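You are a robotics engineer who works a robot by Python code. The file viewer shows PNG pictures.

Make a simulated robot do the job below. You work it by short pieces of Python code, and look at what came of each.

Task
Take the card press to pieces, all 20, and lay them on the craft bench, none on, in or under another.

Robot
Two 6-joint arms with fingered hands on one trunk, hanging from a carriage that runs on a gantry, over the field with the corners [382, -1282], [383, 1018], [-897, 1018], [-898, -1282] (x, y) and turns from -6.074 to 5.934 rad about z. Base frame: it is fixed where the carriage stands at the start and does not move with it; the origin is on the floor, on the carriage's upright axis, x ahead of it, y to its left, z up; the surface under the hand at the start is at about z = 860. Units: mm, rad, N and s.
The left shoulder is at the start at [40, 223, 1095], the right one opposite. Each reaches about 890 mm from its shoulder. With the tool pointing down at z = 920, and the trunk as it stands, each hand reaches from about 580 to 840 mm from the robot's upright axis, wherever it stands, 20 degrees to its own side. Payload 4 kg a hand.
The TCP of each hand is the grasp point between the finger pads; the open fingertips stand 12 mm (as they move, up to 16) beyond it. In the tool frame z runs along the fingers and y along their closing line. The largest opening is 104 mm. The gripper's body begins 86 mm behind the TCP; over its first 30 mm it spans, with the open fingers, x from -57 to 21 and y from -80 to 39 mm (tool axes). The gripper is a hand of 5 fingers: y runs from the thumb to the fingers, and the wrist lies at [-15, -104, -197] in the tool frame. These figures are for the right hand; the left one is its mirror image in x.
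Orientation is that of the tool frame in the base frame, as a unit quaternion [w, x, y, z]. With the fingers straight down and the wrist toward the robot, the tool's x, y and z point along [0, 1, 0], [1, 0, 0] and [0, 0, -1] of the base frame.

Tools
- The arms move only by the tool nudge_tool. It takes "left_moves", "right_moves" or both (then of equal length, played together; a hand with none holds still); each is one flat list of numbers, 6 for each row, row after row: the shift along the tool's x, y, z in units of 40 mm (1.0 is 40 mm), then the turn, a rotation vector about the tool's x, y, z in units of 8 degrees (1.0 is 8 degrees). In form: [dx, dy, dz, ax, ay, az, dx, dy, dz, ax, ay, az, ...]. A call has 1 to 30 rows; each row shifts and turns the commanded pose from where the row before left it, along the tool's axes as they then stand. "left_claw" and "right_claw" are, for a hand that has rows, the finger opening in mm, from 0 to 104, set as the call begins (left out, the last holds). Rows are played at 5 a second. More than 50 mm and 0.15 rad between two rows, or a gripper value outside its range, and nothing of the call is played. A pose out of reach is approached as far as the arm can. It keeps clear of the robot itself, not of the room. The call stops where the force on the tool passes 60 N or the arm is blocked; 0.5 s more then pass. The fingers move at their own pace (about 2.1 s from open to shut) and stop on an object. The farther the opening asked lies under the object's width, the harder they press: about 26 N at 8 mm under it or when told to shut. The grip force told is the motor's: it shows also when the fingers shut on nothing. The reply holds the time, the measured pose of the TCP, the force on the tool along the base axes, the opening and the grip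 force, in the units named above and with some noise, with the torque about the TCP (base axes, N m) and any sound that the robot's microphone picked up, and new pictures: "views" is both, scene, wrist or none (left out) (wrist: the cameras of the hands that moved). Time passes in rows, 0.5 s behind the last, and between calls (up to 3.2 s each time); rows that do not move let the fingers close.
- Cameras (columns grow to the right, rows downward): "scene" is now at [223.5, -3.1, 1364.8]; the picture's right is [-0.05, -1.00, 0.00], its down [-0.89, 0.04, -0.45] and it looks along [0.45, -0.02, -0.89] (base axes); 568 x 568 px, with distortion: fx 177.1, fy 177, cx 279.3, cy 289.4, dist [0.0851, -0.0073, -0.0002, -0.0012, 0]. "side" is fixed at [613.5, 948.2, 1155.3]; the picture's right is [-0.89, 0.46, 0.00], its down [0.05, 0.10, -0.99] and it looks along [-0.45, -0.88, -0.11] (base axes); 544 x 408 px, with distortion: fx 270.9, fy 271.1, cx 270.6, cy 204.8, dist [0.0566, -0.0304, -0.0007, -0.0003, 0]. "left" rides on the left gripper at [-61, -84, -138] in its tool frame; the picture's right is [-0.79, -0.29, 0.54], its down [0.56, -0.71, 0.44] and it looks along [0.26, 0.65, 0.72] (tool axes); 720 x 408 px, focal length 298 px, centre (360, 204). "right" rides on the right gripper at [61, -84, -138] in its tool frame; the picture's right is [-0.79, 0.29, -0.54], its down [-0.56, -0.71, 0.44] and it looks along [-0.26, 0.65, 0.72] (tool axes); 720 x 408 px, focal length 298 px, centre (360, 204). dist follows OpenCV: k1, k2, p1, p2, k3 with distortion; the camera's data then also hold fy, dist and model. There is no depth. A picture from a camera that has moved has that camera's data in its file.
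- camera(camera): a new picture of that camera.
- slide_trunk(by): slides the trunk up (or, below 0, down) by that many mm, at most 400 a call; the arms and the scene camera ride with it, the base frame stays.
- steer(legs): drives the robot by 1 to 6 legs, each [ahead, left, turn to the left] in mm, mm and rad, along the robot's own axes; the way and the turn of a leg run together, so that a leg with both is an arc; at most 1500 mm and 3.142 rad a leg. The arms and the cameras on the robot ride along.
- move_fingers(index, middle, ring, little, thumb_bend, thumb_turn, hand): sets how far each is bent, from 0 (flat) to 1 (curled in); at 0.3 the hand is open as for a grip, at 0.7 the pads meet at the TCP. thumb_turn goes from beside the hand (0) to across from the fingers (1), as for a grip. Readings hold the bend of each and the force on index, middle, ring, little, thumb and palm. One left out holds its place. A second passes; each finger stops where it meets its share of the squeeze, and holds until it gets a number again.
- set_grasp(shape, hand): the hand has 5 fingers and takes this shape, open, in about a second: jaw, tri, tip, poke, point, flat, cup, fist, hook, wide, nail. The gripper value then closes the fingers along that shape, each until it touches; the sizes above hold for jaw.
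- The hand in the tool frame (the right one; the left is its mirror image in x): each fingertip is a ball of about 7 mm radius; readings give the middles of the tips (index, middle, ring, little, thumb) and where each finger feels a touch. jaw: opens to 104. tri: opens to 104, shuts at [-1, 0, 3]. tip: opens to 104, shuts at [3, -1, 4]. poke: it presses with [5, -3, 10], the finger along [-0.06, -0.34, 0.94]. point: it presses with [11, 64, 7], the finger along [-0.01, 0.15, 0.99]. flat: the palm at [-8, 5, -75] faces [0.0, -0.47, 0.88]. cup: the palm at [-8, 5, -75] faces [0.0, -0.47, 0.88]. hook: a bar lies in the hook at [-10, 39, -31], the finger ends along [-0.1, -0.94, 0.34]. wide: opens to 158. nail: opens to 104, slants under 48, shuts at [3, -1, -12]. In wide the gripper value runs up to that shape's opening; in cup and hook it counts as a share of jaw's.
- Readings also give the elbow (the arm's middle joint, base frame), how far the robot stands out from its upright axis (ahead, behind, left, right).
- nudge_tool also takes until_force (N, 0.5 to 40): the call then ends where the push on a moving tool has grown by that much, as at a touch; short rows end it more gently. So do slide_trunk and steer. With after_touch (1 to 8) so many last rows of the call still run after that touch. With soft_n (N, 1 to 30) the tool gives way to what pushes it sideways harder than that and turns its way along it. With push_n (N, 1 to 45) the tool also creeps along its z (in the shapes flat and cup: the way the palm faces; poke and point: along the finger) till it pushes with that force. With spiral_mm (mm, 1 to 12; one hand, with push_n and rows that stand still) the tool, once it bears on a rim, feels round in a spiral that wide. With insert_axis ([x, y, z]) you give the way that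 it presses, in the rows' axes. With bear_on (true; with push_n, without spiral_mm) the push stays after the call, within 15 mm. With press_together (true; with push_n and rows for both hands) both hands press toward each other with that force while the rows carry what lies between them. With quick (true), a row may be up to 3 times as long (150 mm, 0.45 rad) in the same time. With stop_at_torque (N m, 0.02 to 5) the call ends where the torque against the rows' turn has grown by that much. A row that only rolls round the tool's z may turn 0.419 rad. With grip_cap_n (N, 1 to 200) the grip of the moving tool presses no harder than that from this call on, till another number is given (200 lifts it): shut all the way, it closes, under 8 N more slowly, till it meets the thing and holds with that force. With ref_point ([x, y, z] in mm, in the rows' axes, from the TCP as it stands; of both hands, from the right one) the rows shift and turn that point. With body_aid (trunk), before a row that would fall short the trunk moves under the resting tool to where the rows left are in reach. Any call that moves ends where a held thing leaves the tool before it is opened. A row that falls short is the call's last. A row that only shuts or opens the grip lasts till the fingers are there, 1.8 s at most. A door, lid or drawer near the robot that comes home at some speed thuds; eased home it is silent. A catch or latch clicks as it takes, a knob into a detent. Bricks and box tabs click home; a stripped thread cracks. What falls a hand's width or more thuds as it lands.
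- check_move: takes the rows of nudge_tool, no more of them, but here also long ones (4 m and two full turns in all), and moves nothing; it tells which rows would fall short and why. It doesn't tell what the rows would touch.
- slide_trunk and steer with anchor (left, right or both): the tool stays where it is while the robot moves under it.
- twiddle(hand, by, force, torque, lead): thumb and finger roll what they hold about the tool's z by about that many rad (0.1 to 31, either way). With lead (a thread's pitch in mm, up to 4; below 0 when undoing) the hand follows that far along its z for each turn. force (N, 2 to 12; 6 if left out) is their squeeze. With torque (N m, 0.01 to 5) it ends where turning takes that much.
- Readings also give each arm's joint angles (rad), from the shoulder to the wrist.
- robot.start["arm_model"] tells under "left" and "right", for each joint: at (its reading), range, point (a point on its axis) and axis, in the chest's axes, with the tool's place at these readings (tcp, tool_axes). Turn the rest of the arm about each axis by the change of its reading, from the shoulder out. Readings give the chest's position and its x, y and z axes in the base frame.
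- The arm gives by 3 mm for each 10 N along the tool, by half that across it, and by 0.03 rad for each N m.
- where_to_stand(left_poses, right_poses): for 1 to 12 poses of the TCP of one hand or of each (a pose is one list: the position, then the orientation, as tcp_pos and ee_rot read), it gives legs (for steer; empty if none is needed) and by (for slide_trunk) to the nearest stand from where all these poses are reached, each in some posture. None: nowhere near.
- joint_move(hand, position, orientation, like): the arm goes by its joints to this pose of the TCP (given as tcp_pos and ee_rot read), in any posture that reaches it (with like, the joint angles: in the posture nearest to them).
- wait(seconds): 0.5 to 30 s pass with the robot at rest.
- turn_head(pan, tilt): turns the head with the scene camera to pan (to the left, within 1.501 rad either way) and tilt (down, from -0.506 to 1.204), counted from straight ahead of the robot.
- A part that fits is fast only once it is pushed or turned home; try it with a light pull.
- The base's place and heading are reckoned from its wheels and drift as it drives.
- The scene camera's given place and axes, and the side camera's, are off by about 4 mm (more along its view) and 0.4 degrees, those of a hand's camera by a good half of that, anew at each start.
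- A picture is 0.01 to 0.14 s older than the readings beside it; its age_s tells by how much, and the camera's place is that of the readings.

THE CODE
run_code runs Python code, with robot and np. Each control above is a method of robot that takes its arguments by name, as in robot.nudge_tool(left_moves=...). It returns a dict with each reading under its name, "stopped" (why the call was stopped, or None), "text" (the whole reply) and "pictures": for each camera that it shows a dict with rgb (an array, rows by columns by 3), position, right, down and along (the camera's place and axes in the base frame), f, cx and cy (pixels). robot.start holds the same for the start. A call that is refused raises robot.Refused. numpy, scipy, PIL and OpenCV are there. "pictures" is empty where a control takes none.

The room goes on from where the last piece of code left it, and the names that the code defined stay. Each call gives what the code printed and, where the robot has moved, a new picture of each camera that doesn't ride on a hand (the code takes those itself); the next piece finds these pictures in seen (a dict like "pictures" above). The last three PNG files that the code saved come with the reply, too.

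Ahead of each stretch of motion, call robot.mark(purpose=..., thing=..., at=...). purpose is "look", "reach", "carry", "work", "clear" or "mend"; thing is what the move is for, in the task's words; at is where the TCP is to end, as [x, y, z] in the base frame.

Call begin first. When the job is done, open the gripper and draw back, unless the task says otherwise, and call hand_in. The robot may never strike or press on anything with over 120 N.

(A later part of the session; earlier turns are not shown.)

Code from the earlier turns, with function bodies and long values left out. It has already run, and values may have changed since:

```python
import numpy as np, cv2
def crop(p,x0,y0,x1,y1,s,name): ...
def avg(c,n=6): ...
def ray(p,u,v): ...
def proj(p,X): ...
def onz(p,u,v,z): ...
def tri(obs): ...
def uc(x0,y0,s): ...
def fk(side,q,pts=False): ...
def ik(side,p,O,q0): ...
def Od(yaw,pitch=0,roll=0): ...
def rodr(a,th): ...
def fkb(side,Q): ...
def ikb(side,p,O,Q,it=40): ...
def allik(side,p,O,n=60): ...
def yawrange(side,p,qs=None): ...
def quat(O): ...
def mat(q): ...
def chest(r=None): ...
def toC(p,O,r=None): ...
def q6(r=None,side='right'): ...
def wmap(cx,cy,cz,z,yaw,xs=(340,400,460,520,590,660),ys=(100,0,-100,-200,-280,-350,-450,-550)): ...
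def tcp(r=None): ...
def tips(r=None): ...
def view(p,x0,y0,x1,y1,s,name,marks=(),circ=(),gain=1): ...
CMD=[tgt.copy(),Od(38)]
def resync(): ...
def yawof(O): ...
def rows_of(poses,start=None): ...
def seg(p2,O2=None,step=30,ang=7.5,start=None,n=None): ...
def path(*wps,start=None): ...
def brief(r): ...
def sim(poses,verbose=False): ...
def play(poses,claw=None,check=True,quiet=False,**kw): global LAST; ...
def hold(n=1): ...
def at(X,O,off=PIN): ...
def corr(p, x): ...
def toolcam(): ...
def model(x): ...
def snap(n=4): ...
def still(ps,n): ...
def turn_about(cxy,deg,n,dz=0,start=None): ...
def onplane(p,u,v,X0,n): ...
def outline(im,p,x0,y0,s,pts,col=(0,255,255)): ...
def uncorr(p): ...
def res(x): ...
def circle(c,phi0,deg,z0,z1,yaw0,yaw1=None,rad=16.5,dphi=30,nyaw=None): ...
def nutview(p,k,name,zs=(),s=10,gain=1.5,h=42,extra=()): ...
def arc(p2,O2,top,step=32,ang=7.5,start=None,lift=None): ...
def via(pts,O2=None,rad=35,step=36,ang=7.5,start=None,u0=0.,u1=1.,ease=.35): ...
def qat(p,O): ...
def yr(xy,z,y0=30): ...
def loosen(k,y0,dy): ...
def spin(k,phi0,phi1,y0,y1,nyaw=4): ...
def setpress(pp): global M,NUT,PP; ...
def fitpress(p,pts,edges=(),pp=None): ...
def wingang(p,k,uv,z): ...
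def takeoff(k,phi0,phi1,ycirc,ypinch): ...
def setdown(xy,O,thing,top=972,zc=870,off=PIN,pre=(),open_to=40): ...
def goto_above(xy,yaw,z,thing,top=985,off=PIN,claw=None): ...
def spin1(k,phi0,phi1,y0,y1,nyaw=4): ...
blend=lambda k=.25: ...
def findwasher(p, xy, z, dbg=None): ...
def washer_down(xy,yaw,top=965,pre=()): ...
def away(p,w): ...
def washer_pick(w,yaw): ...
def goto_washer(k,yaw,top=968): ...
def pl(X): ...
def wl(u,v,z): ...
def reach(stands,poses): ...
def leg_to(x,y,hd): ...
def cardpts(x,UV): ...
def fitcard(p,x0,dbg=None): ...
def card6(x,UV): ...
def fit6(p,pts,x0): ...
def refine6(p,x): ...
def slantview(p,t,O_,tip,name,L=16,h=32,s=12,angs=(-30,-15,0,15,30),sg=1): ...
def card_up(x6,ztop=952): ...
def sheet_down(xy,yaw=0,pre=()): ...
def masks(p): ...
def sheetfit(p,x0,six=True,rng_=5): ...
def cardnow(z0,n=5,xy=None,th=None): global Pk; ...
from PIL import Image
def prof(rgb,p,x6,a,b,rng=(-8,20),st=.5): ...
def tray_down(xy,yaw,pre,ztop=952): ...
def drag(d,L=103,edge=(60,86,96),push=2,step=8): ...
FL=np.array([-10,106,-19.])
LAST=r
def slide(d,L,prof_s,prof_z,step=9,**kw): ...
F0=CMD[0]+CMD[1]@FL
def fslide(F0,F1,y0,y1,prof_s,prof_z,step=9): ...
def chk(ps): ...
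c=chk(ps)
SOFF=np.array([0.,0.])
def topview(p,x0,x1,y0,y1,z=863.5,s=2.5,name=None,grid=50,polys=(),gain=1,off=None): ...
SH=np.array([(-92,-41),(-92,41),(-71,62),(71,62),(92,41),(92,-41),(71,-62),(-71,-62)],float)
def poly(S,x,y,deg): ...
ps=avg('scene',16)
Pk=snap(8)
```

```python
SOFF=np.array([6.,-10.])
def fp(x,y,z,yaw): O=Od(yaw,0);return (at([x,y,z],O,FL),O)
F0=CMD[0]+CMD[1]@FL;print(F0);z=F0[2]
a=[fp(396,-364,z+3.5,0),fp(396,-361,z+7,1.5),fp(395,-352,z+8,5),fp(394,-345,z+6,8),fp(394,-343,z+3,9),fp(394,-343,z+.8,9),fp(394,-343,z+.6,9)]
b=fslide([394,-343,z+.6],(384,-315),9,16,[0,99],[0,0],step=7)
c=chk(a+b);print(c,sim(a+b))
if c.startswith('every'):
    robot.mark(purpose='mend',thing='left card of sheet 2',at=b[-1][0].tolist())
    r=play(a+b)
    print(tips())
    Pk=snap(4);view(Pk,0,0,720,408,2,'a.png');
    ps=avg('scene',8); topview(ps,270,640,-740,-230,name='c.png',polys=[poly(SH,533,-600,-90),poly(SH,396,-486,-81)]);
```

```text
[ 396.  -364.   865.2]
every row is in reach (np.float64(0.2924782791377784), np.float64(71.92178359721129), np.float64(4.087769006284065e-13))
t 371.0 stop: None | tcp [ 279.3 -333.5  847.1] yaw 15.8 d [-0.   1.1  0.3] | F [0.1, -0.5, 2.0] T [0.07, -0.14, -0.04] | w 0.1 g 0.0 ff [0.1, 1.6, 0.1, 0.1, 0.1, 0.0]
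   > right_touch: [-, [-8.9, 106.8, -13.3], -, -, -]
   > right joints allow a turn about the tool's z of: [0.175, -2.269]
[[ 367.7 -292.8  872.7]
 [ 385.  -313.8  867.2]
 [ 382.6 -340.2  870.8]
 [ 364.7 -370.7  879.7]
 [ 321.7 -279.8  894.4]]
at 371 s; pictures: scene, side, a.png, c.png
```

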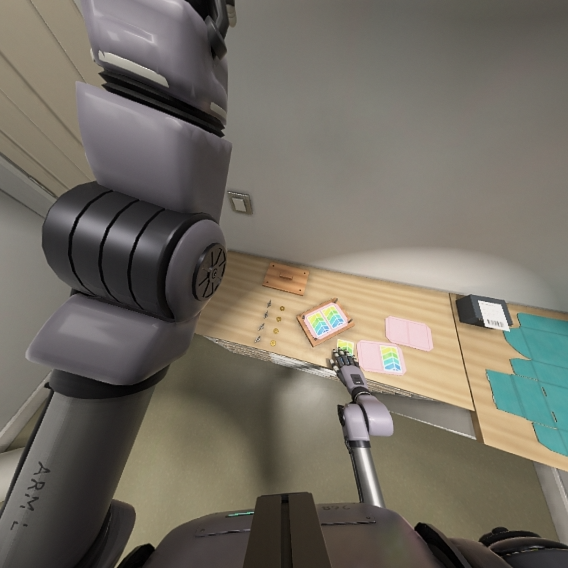

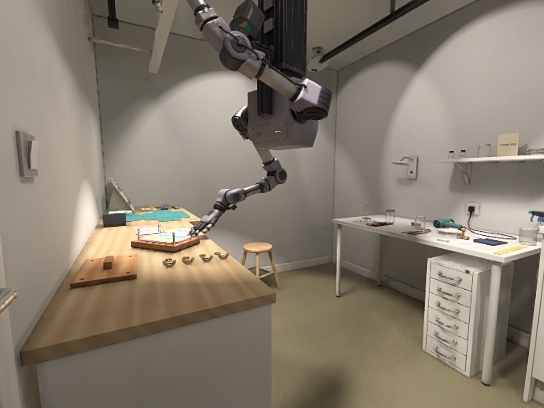

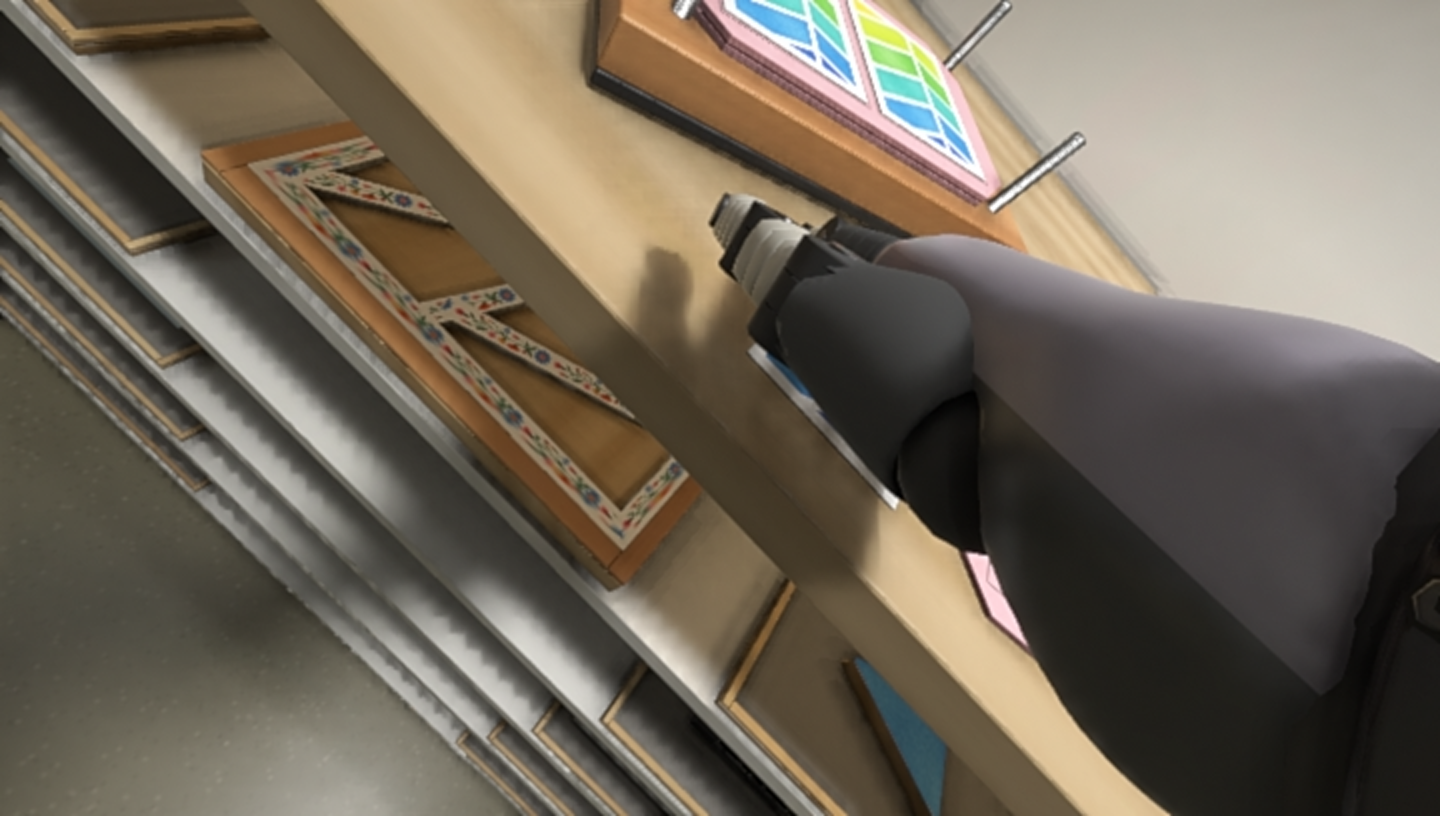

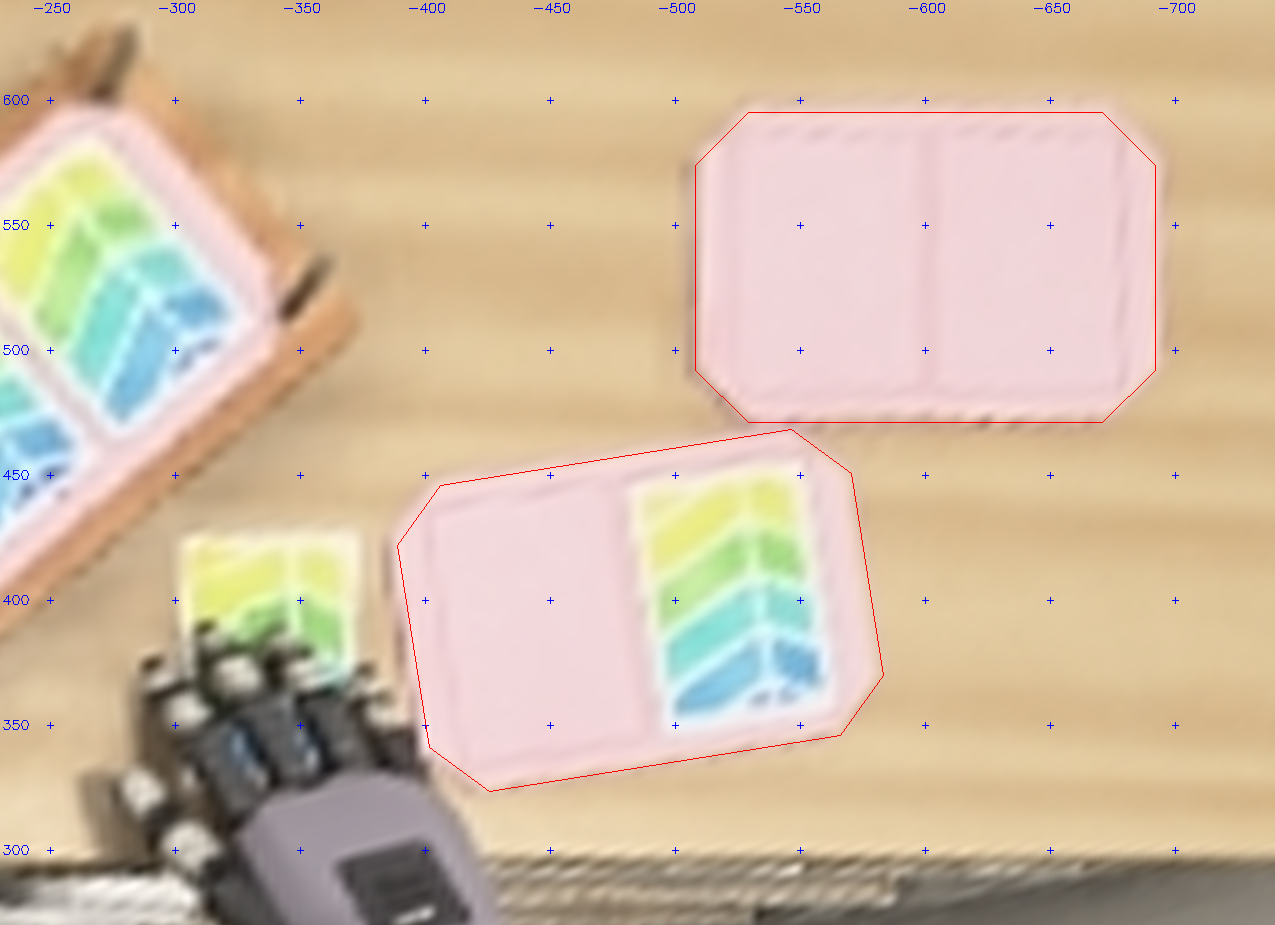

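```python
def fvia(pts,yaw,rad=15,step=26,u0=.1,u1=.9):
    # path of the middle fingertip
    O0=CMD[1];F0=CMD[0]+O0@FL
    ps=via(pts,Od(yaw,0),rad=rad,step=step,ang=6,u0=u0,u1=u1,start=(F0,O0),ease=.6)
    return [(at(p,O,FL),O) for p,O in ps]
a=fvia([[385,-320,886],[402,-540,886],[402,-546,874]],-25,u0=.2)+[fp(402,-546,871,-25),fp(402,-546,869.2,-25)]
b=fslide([402,-546,868.6],(385,-655),-25,-25,[0,32,42,60,88,94],[0,0,-1.2,-2,-2.4,-3],step=9)
c=chk(a+b);print(c,sim(a+b),len(a),len(b))
if c.startswith('every'):
    robot.mark(purpose='reach',thing='right card on sheet 2',at=a[-1][0].tolist())
    r=play(a);print(tips())
    Pk=snap(4);view(Pk,0,0,720,408,2,'a.png');
    ps=avg('scene',8); topview(ps,270,640,-740,-230,name='c.png',polys=[poly(SH,533,-600,-90),poly(SH,396,-486,-81)]);
```

```text
every row is in reach (np.float64(0.1904077634445691), np.float64(45.71268584599481), np.float64(4.772086890076406e-13)) 17 14
t 374.9 stop: None | tcp [ 309.7 -489.7  848.5] yaw -24.7 d [-0.5  2.4 -1.7] | F [0.3, 0.6, 0.2] T [-0.01, -0.11, -0.01] | w 0.1 g 0.1 ff [0.0, 1.0, 0.0, 0.0, 0.0, 0.0]
   > right_touch: [-, [-10.2, 107.3, -14.9], -, -, -]
   > right joints allow a turn about the tool's z of: [1.745, -3.316]
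[[ 403.4 -516.3  874. ]
 [ 403.  -543.4  870.4]
 [ 383.7 -562.   872.1]
 [ 350.4 -573.5  881. ]
 [ 376.9 -476.6  895.8]]
at 375 s; pictures: scene, side, a.png, c.png
```

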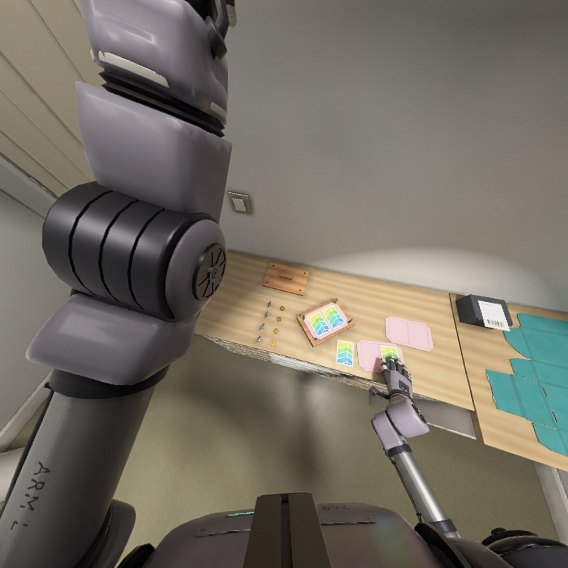

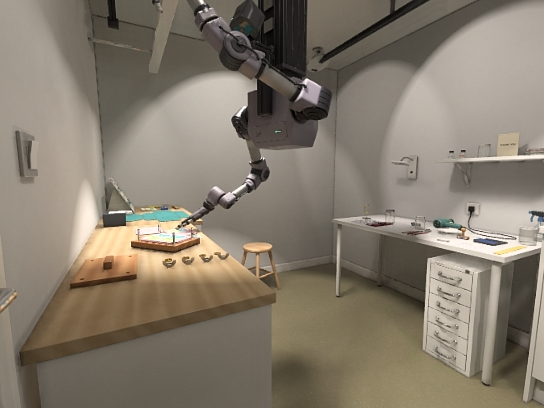

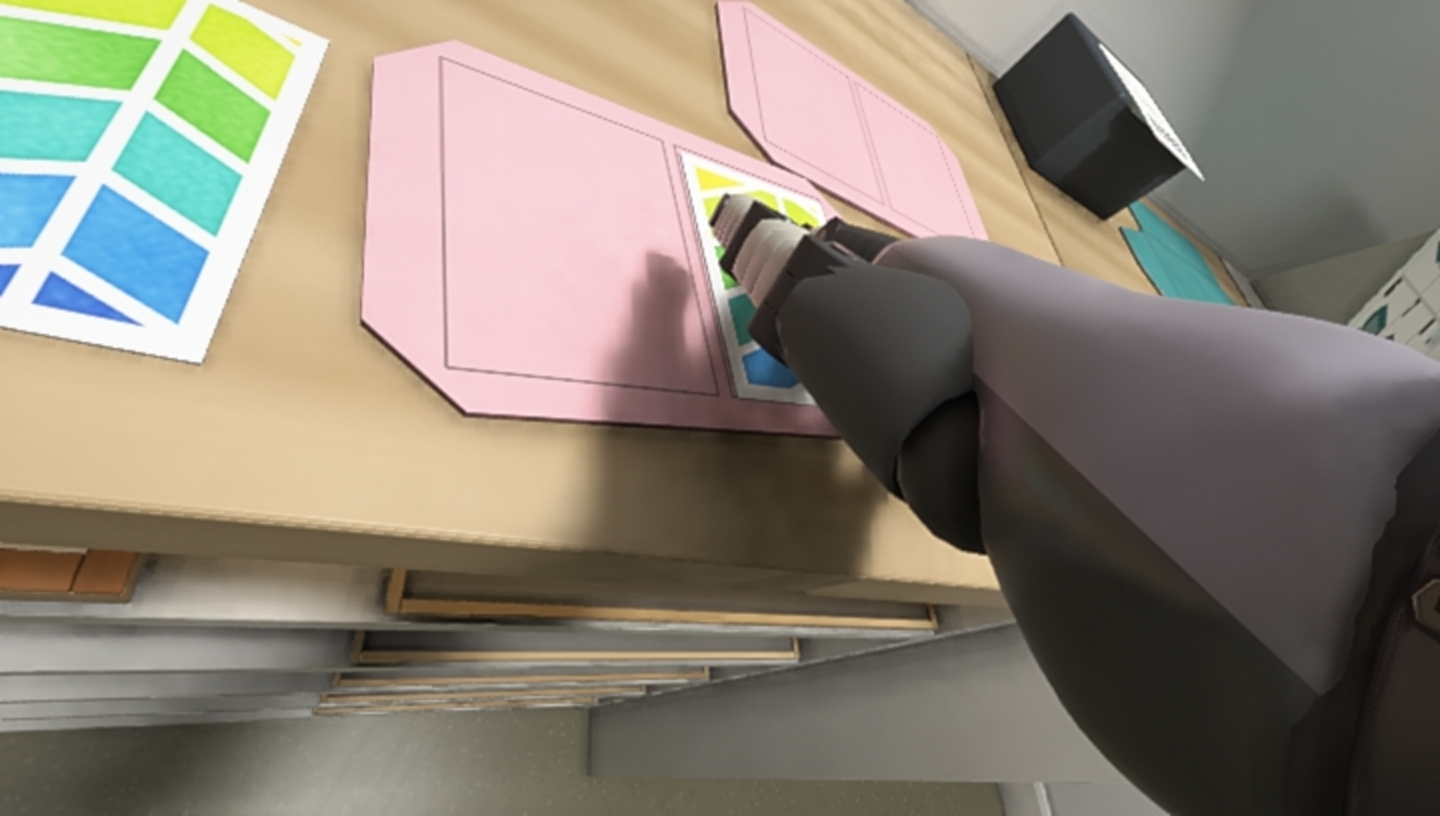

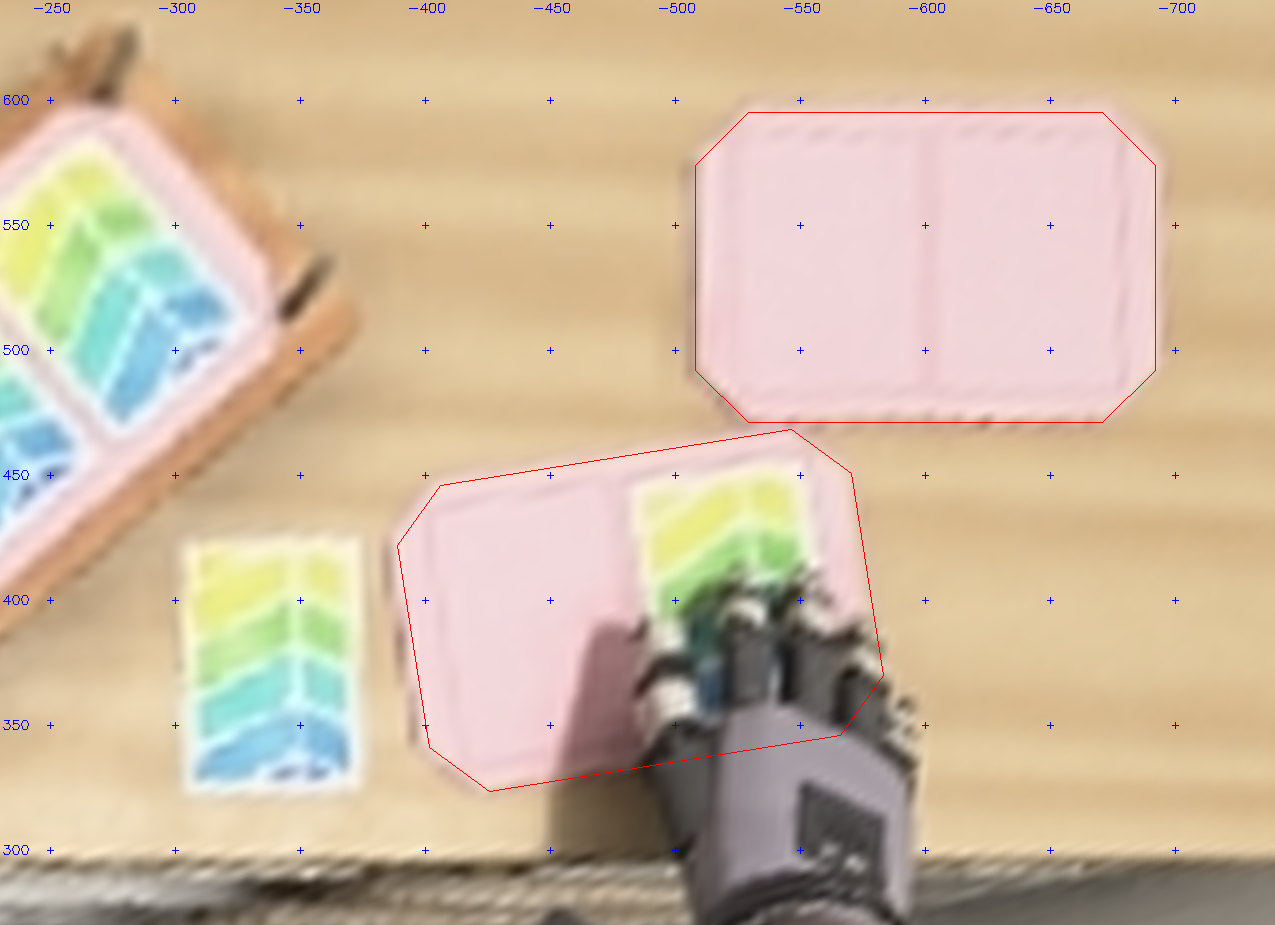

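```python
robot.mark(purpose='carry',thing='right card of sheet 2',at=b[-1][0].tolist())
b=fslide([402,-546,868.8],(385,-657),-25,-25,[0,34,44,62,88,94],[0,0,-1.2,-2,-2.4,-3],step=9)
r=play(b);print(tips())
Pk=snap(4);view(Pk,0,0,720,408,2,'a.png');
ps=avg('scene',8); topview(ps,270,640,-740,-230,name='c.png',polys=[poly(SH,533,-600,-90),poly(SH,396,-486,-81)]);
```

```text
t 378.2 stop: None | tcp [ 293.  -603.8  845.3] yaw -24.7 d [-0.2 -0.7 -1.5] | F [0.5, 0.5, 0.4] T [-0.04, -0.08, 0.02] | w 0.1 g 0.0 ff [0.0, 1.1, 0.0, 0.1, 0.0, 0.0]
   > right_touch: [-, [-10.3, 106.0, -13.8], -, -, -]
   > right joints allow a turn about the tool's z of: [2.094, -0.349]
[[ 386.7 -630.4  870.5]
 [ 385.4 -657.1  864.5]
 [ 367.1 -676.1  868.7]
 [ 333.8 -687.6  877.6]
 [ 360.3 -590.7  892.4]]
at 378 s; pictures: scene, side, a.png, c.png
```

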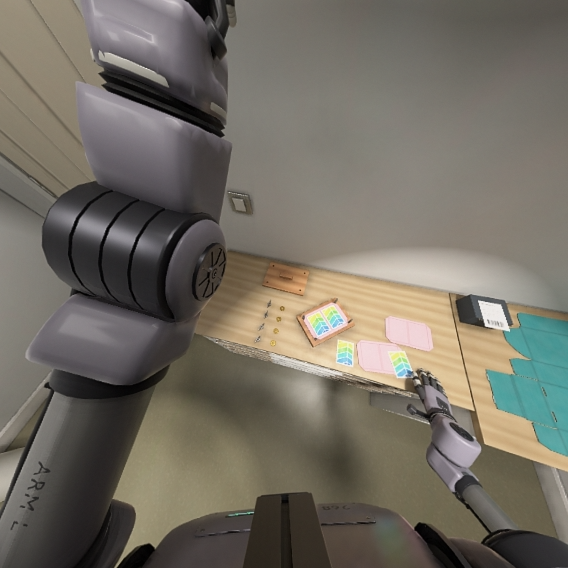

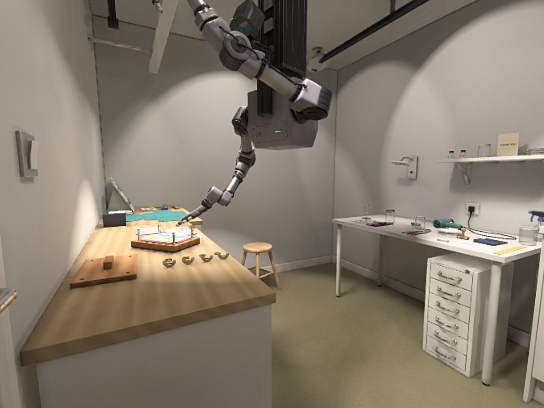

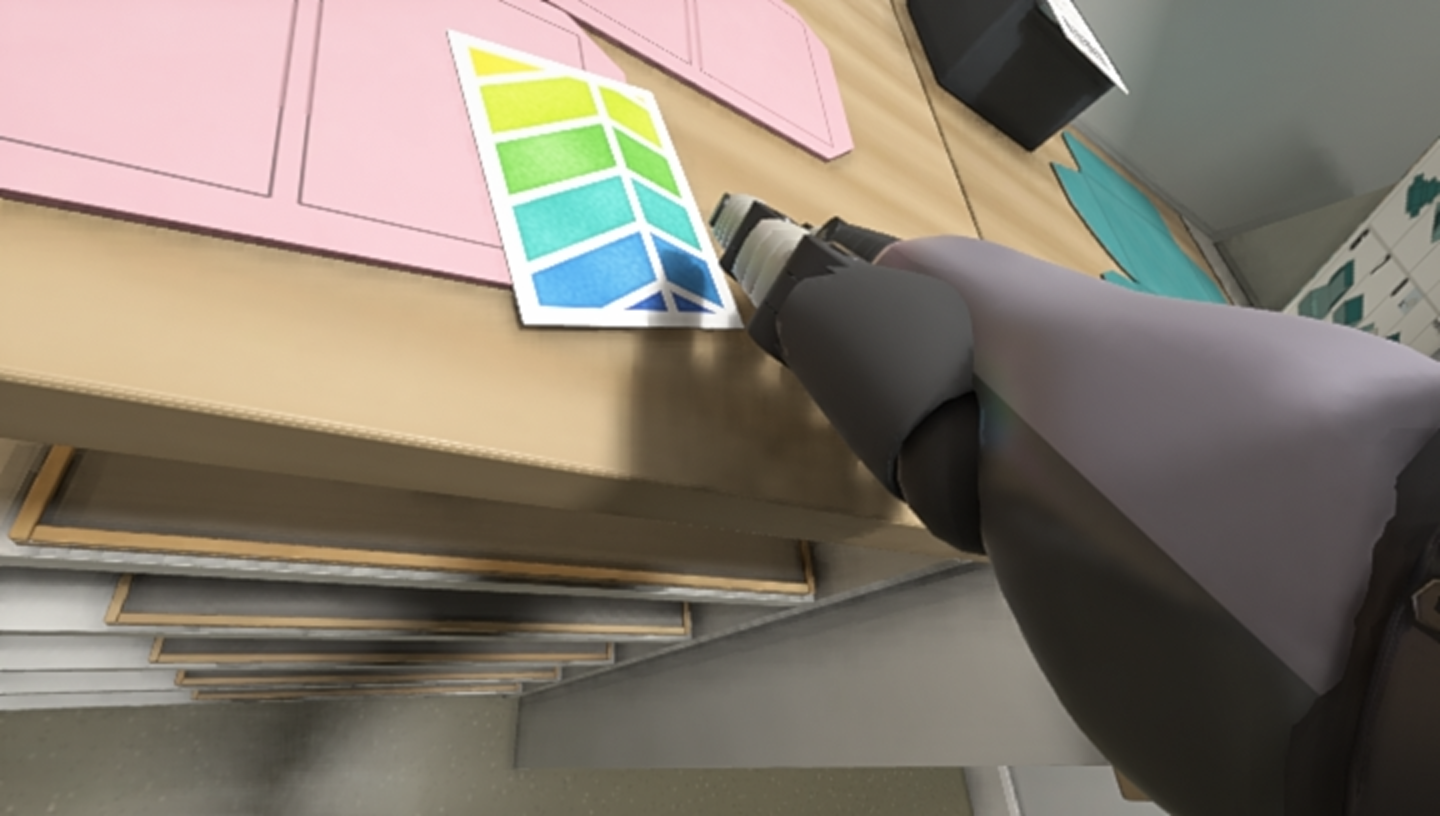

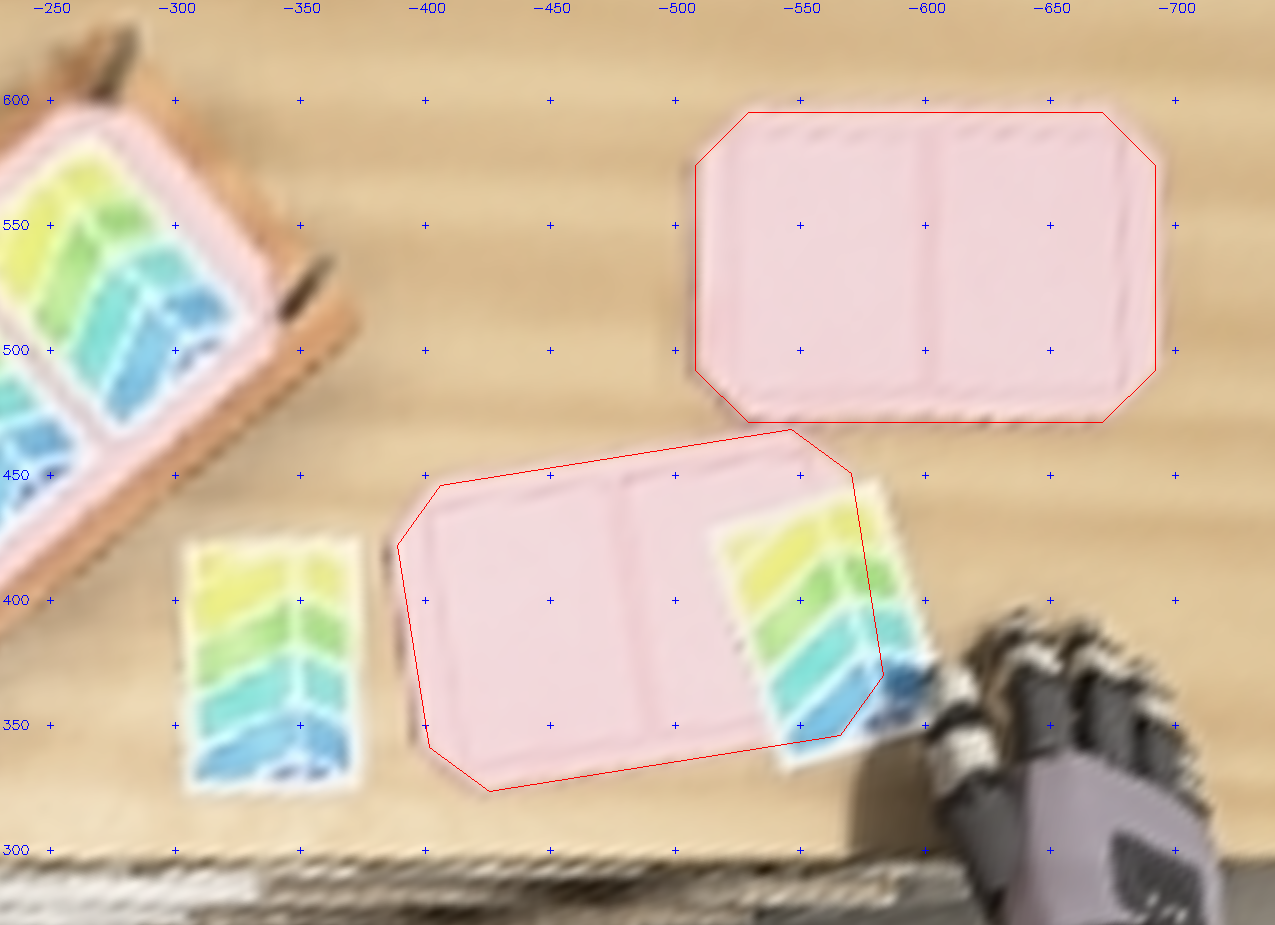

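```python
a=fvia([[386,-652,881],[396,-586,881],[396,-582,873]],-25,rad=10,step=22)+[fp(396,-582,869.5,-25),fp(396,-582,867,-25),fp(396,-582,866.6,-25)]
b=fslide([396,-582,866.6],(395,-664),-25,-25,[0,8,22,60],[0,-.7,-1.2,-1.6],step=8)
c=chk(a+b);print(c,sim(a+b),len(a),len(b))
if c.startswith('every'):
    robot.mark(purpose='mend',thing='right card of sheet 2',at=b[-1][0].tolist())
    r=play(a+b);print(tips())
    Pk=snap(4);view(Pk,0,0,720,408,2,'a.png');
    ps=avg('scene',8); topview(ps,270,640,-740,-230,name='c.png',polys=[poly(SH,533,-600,-90),poly(SH,396,-486,-81)]);
```

```text
every row is in reach (np.float64(0.1628218797766432), np.float64(45.104349980959974), np.float64(4.722928934571053e-13)) 9 12
t 382.8 stop: None | tcp [ 303.3 -607.8  845. ] yaw -24.7 d [ 0.1  2.3 -1. ] | F [-1.0, 1.7, 2.9] T [-0.2, -0.28, 0.1] | w 96.1 g 0.1 ff [0.1, 3.1, 0.0, 0.0, 0.1, 0.1]
   > right_touch: [-, [-10.3, 106.2, -15.5], -, -, -]
   > right joints allow a turn about the tool's z of: [2.269, -0.349]
[[ 396.5 -634.4  869.6]
 [ 395.7 -660.9  865. ]
 [ 377.4 -679.9  869.1]
 [ 344.9 -692.4  878.1]
 [ 370.3 -594.4  892.5]]
at 383 s; pictures: scene, side, a.png, c.png
```

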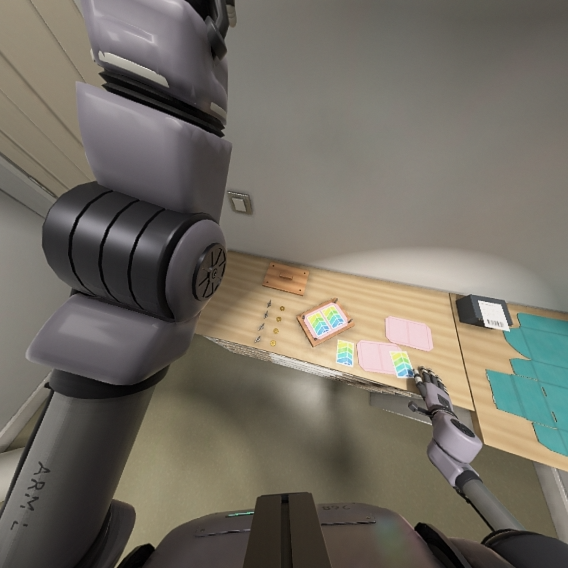

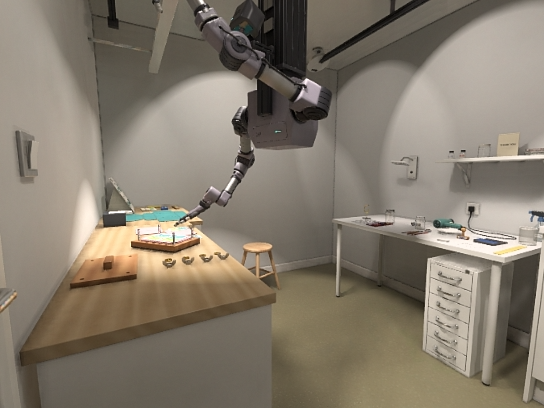

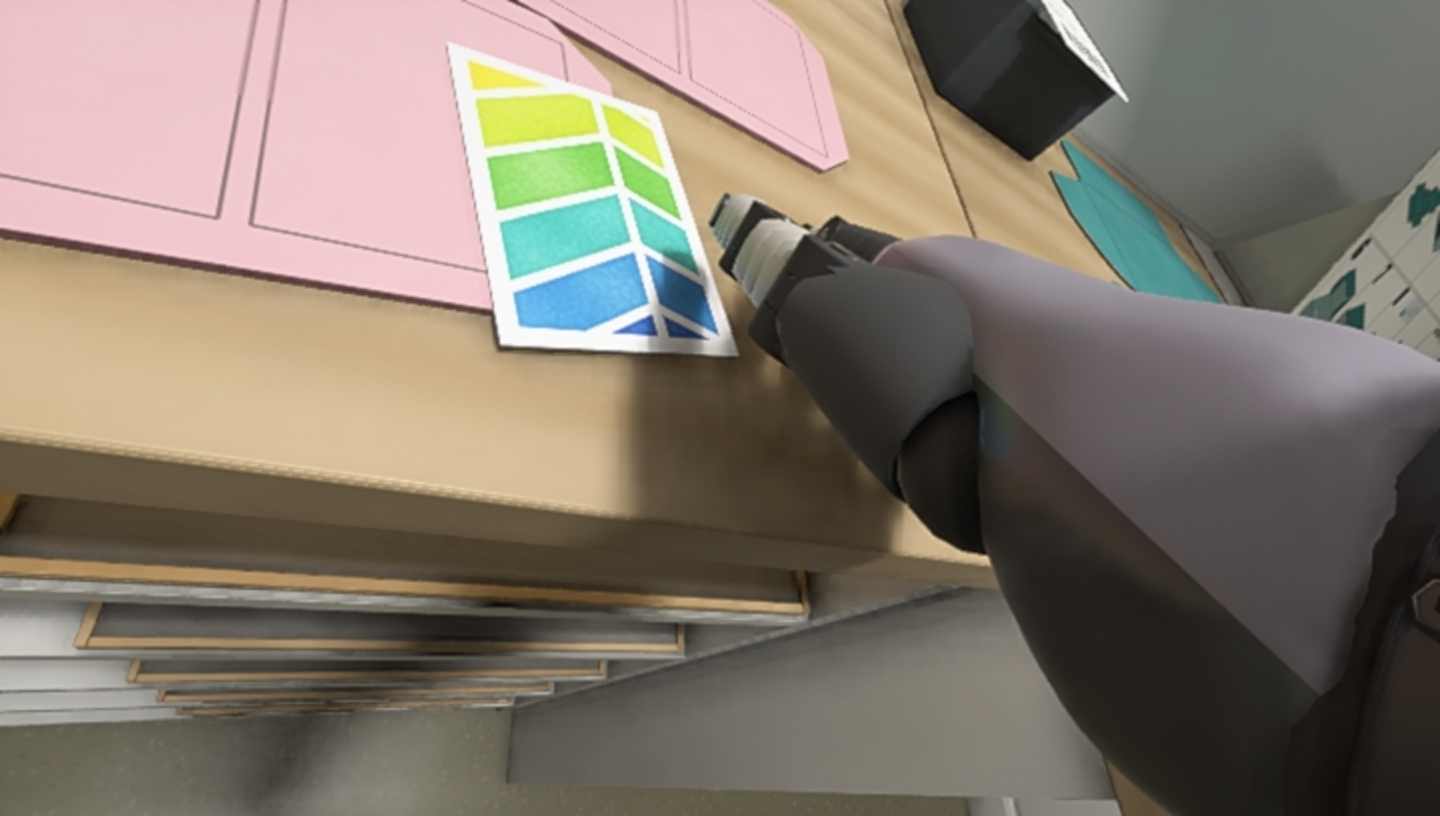

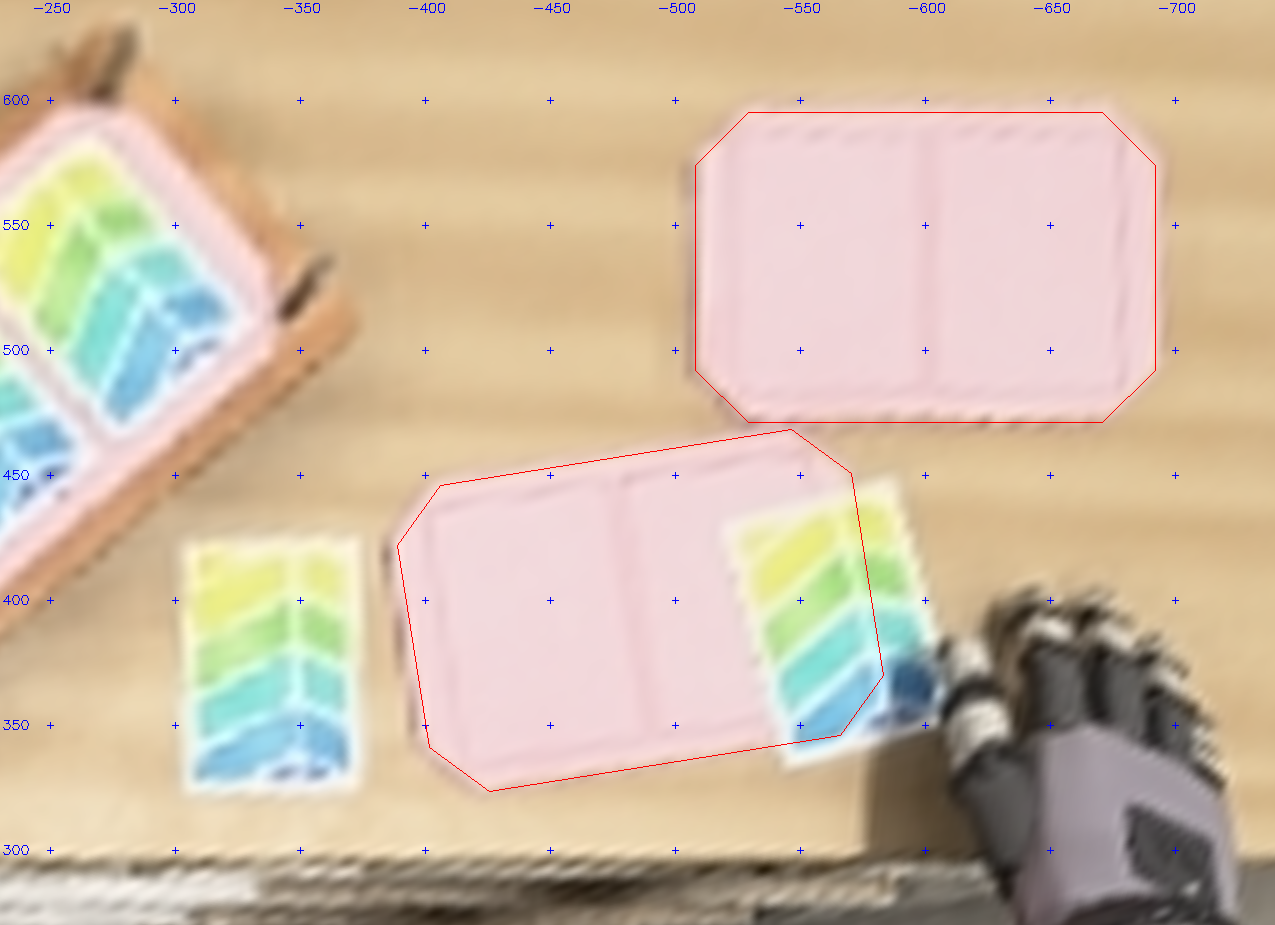

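```python
a=fvia([[395,-655,881],[392,-566,882],[392,-562,875]],-25,rad=10,step=24)+[fp(392,-562,871.5,-25),fp(392,-562,868.8,-25),fp(392,-562,868.4,-25)]
b=fslide([392,-562,868.4],(386,-646),-25,-25,[0,18,30,40,56,63],[0,0,-.7,-1.1,-1.6,-2.8],step=8)
c=chk(a+b);print(c,sim(a+b),len(a),len(b))
if c.startswith('every'):
    robot.mark(purpose='mend',thing='right card of sheet 2',at=b[-1][0].tolist())
    r=play(a+b);print(tips())
    Pk=snap(4);view(Pk,0,0,720,408,2,'a.png');
    ps=avg('scene',8); topview(ps,270,640,-740,-230,name='c.png',polys=[poly(SH,533,-600,-90),poly(SH,396,-486,-81)]);
```

```text
every row is in reach (np.float64(0.18261370326183846), np.float64(46.412840842687), np.float64(4.823883843538778e-13)) 9 12
t 387.5 stop: None | tcp [ 293.4 -590.3  844.2] yaw -24.9 d [-0.8  1.8 -2.4] | F [-0.6, -0.3, 0.2] T [0.0, -0.01, 0.03] | w 96.1 g 0.0 ff [0.0, 0.3, 0.1, 0.0, 0.0, 0.0]
   > right joints allow a turn about the tool's z of: [2.094, -0.349]
[[ 386.8 -617.3  867.6]
 [ 386.3 -644.1  866.5]
 [ 367.5 -662.8  867.3]
 [ 335.  -675.2  876.7]
 [ 361.1 -577.3  890.9]]
at 387 s; pictures: scene, side, a.png, c.png
```

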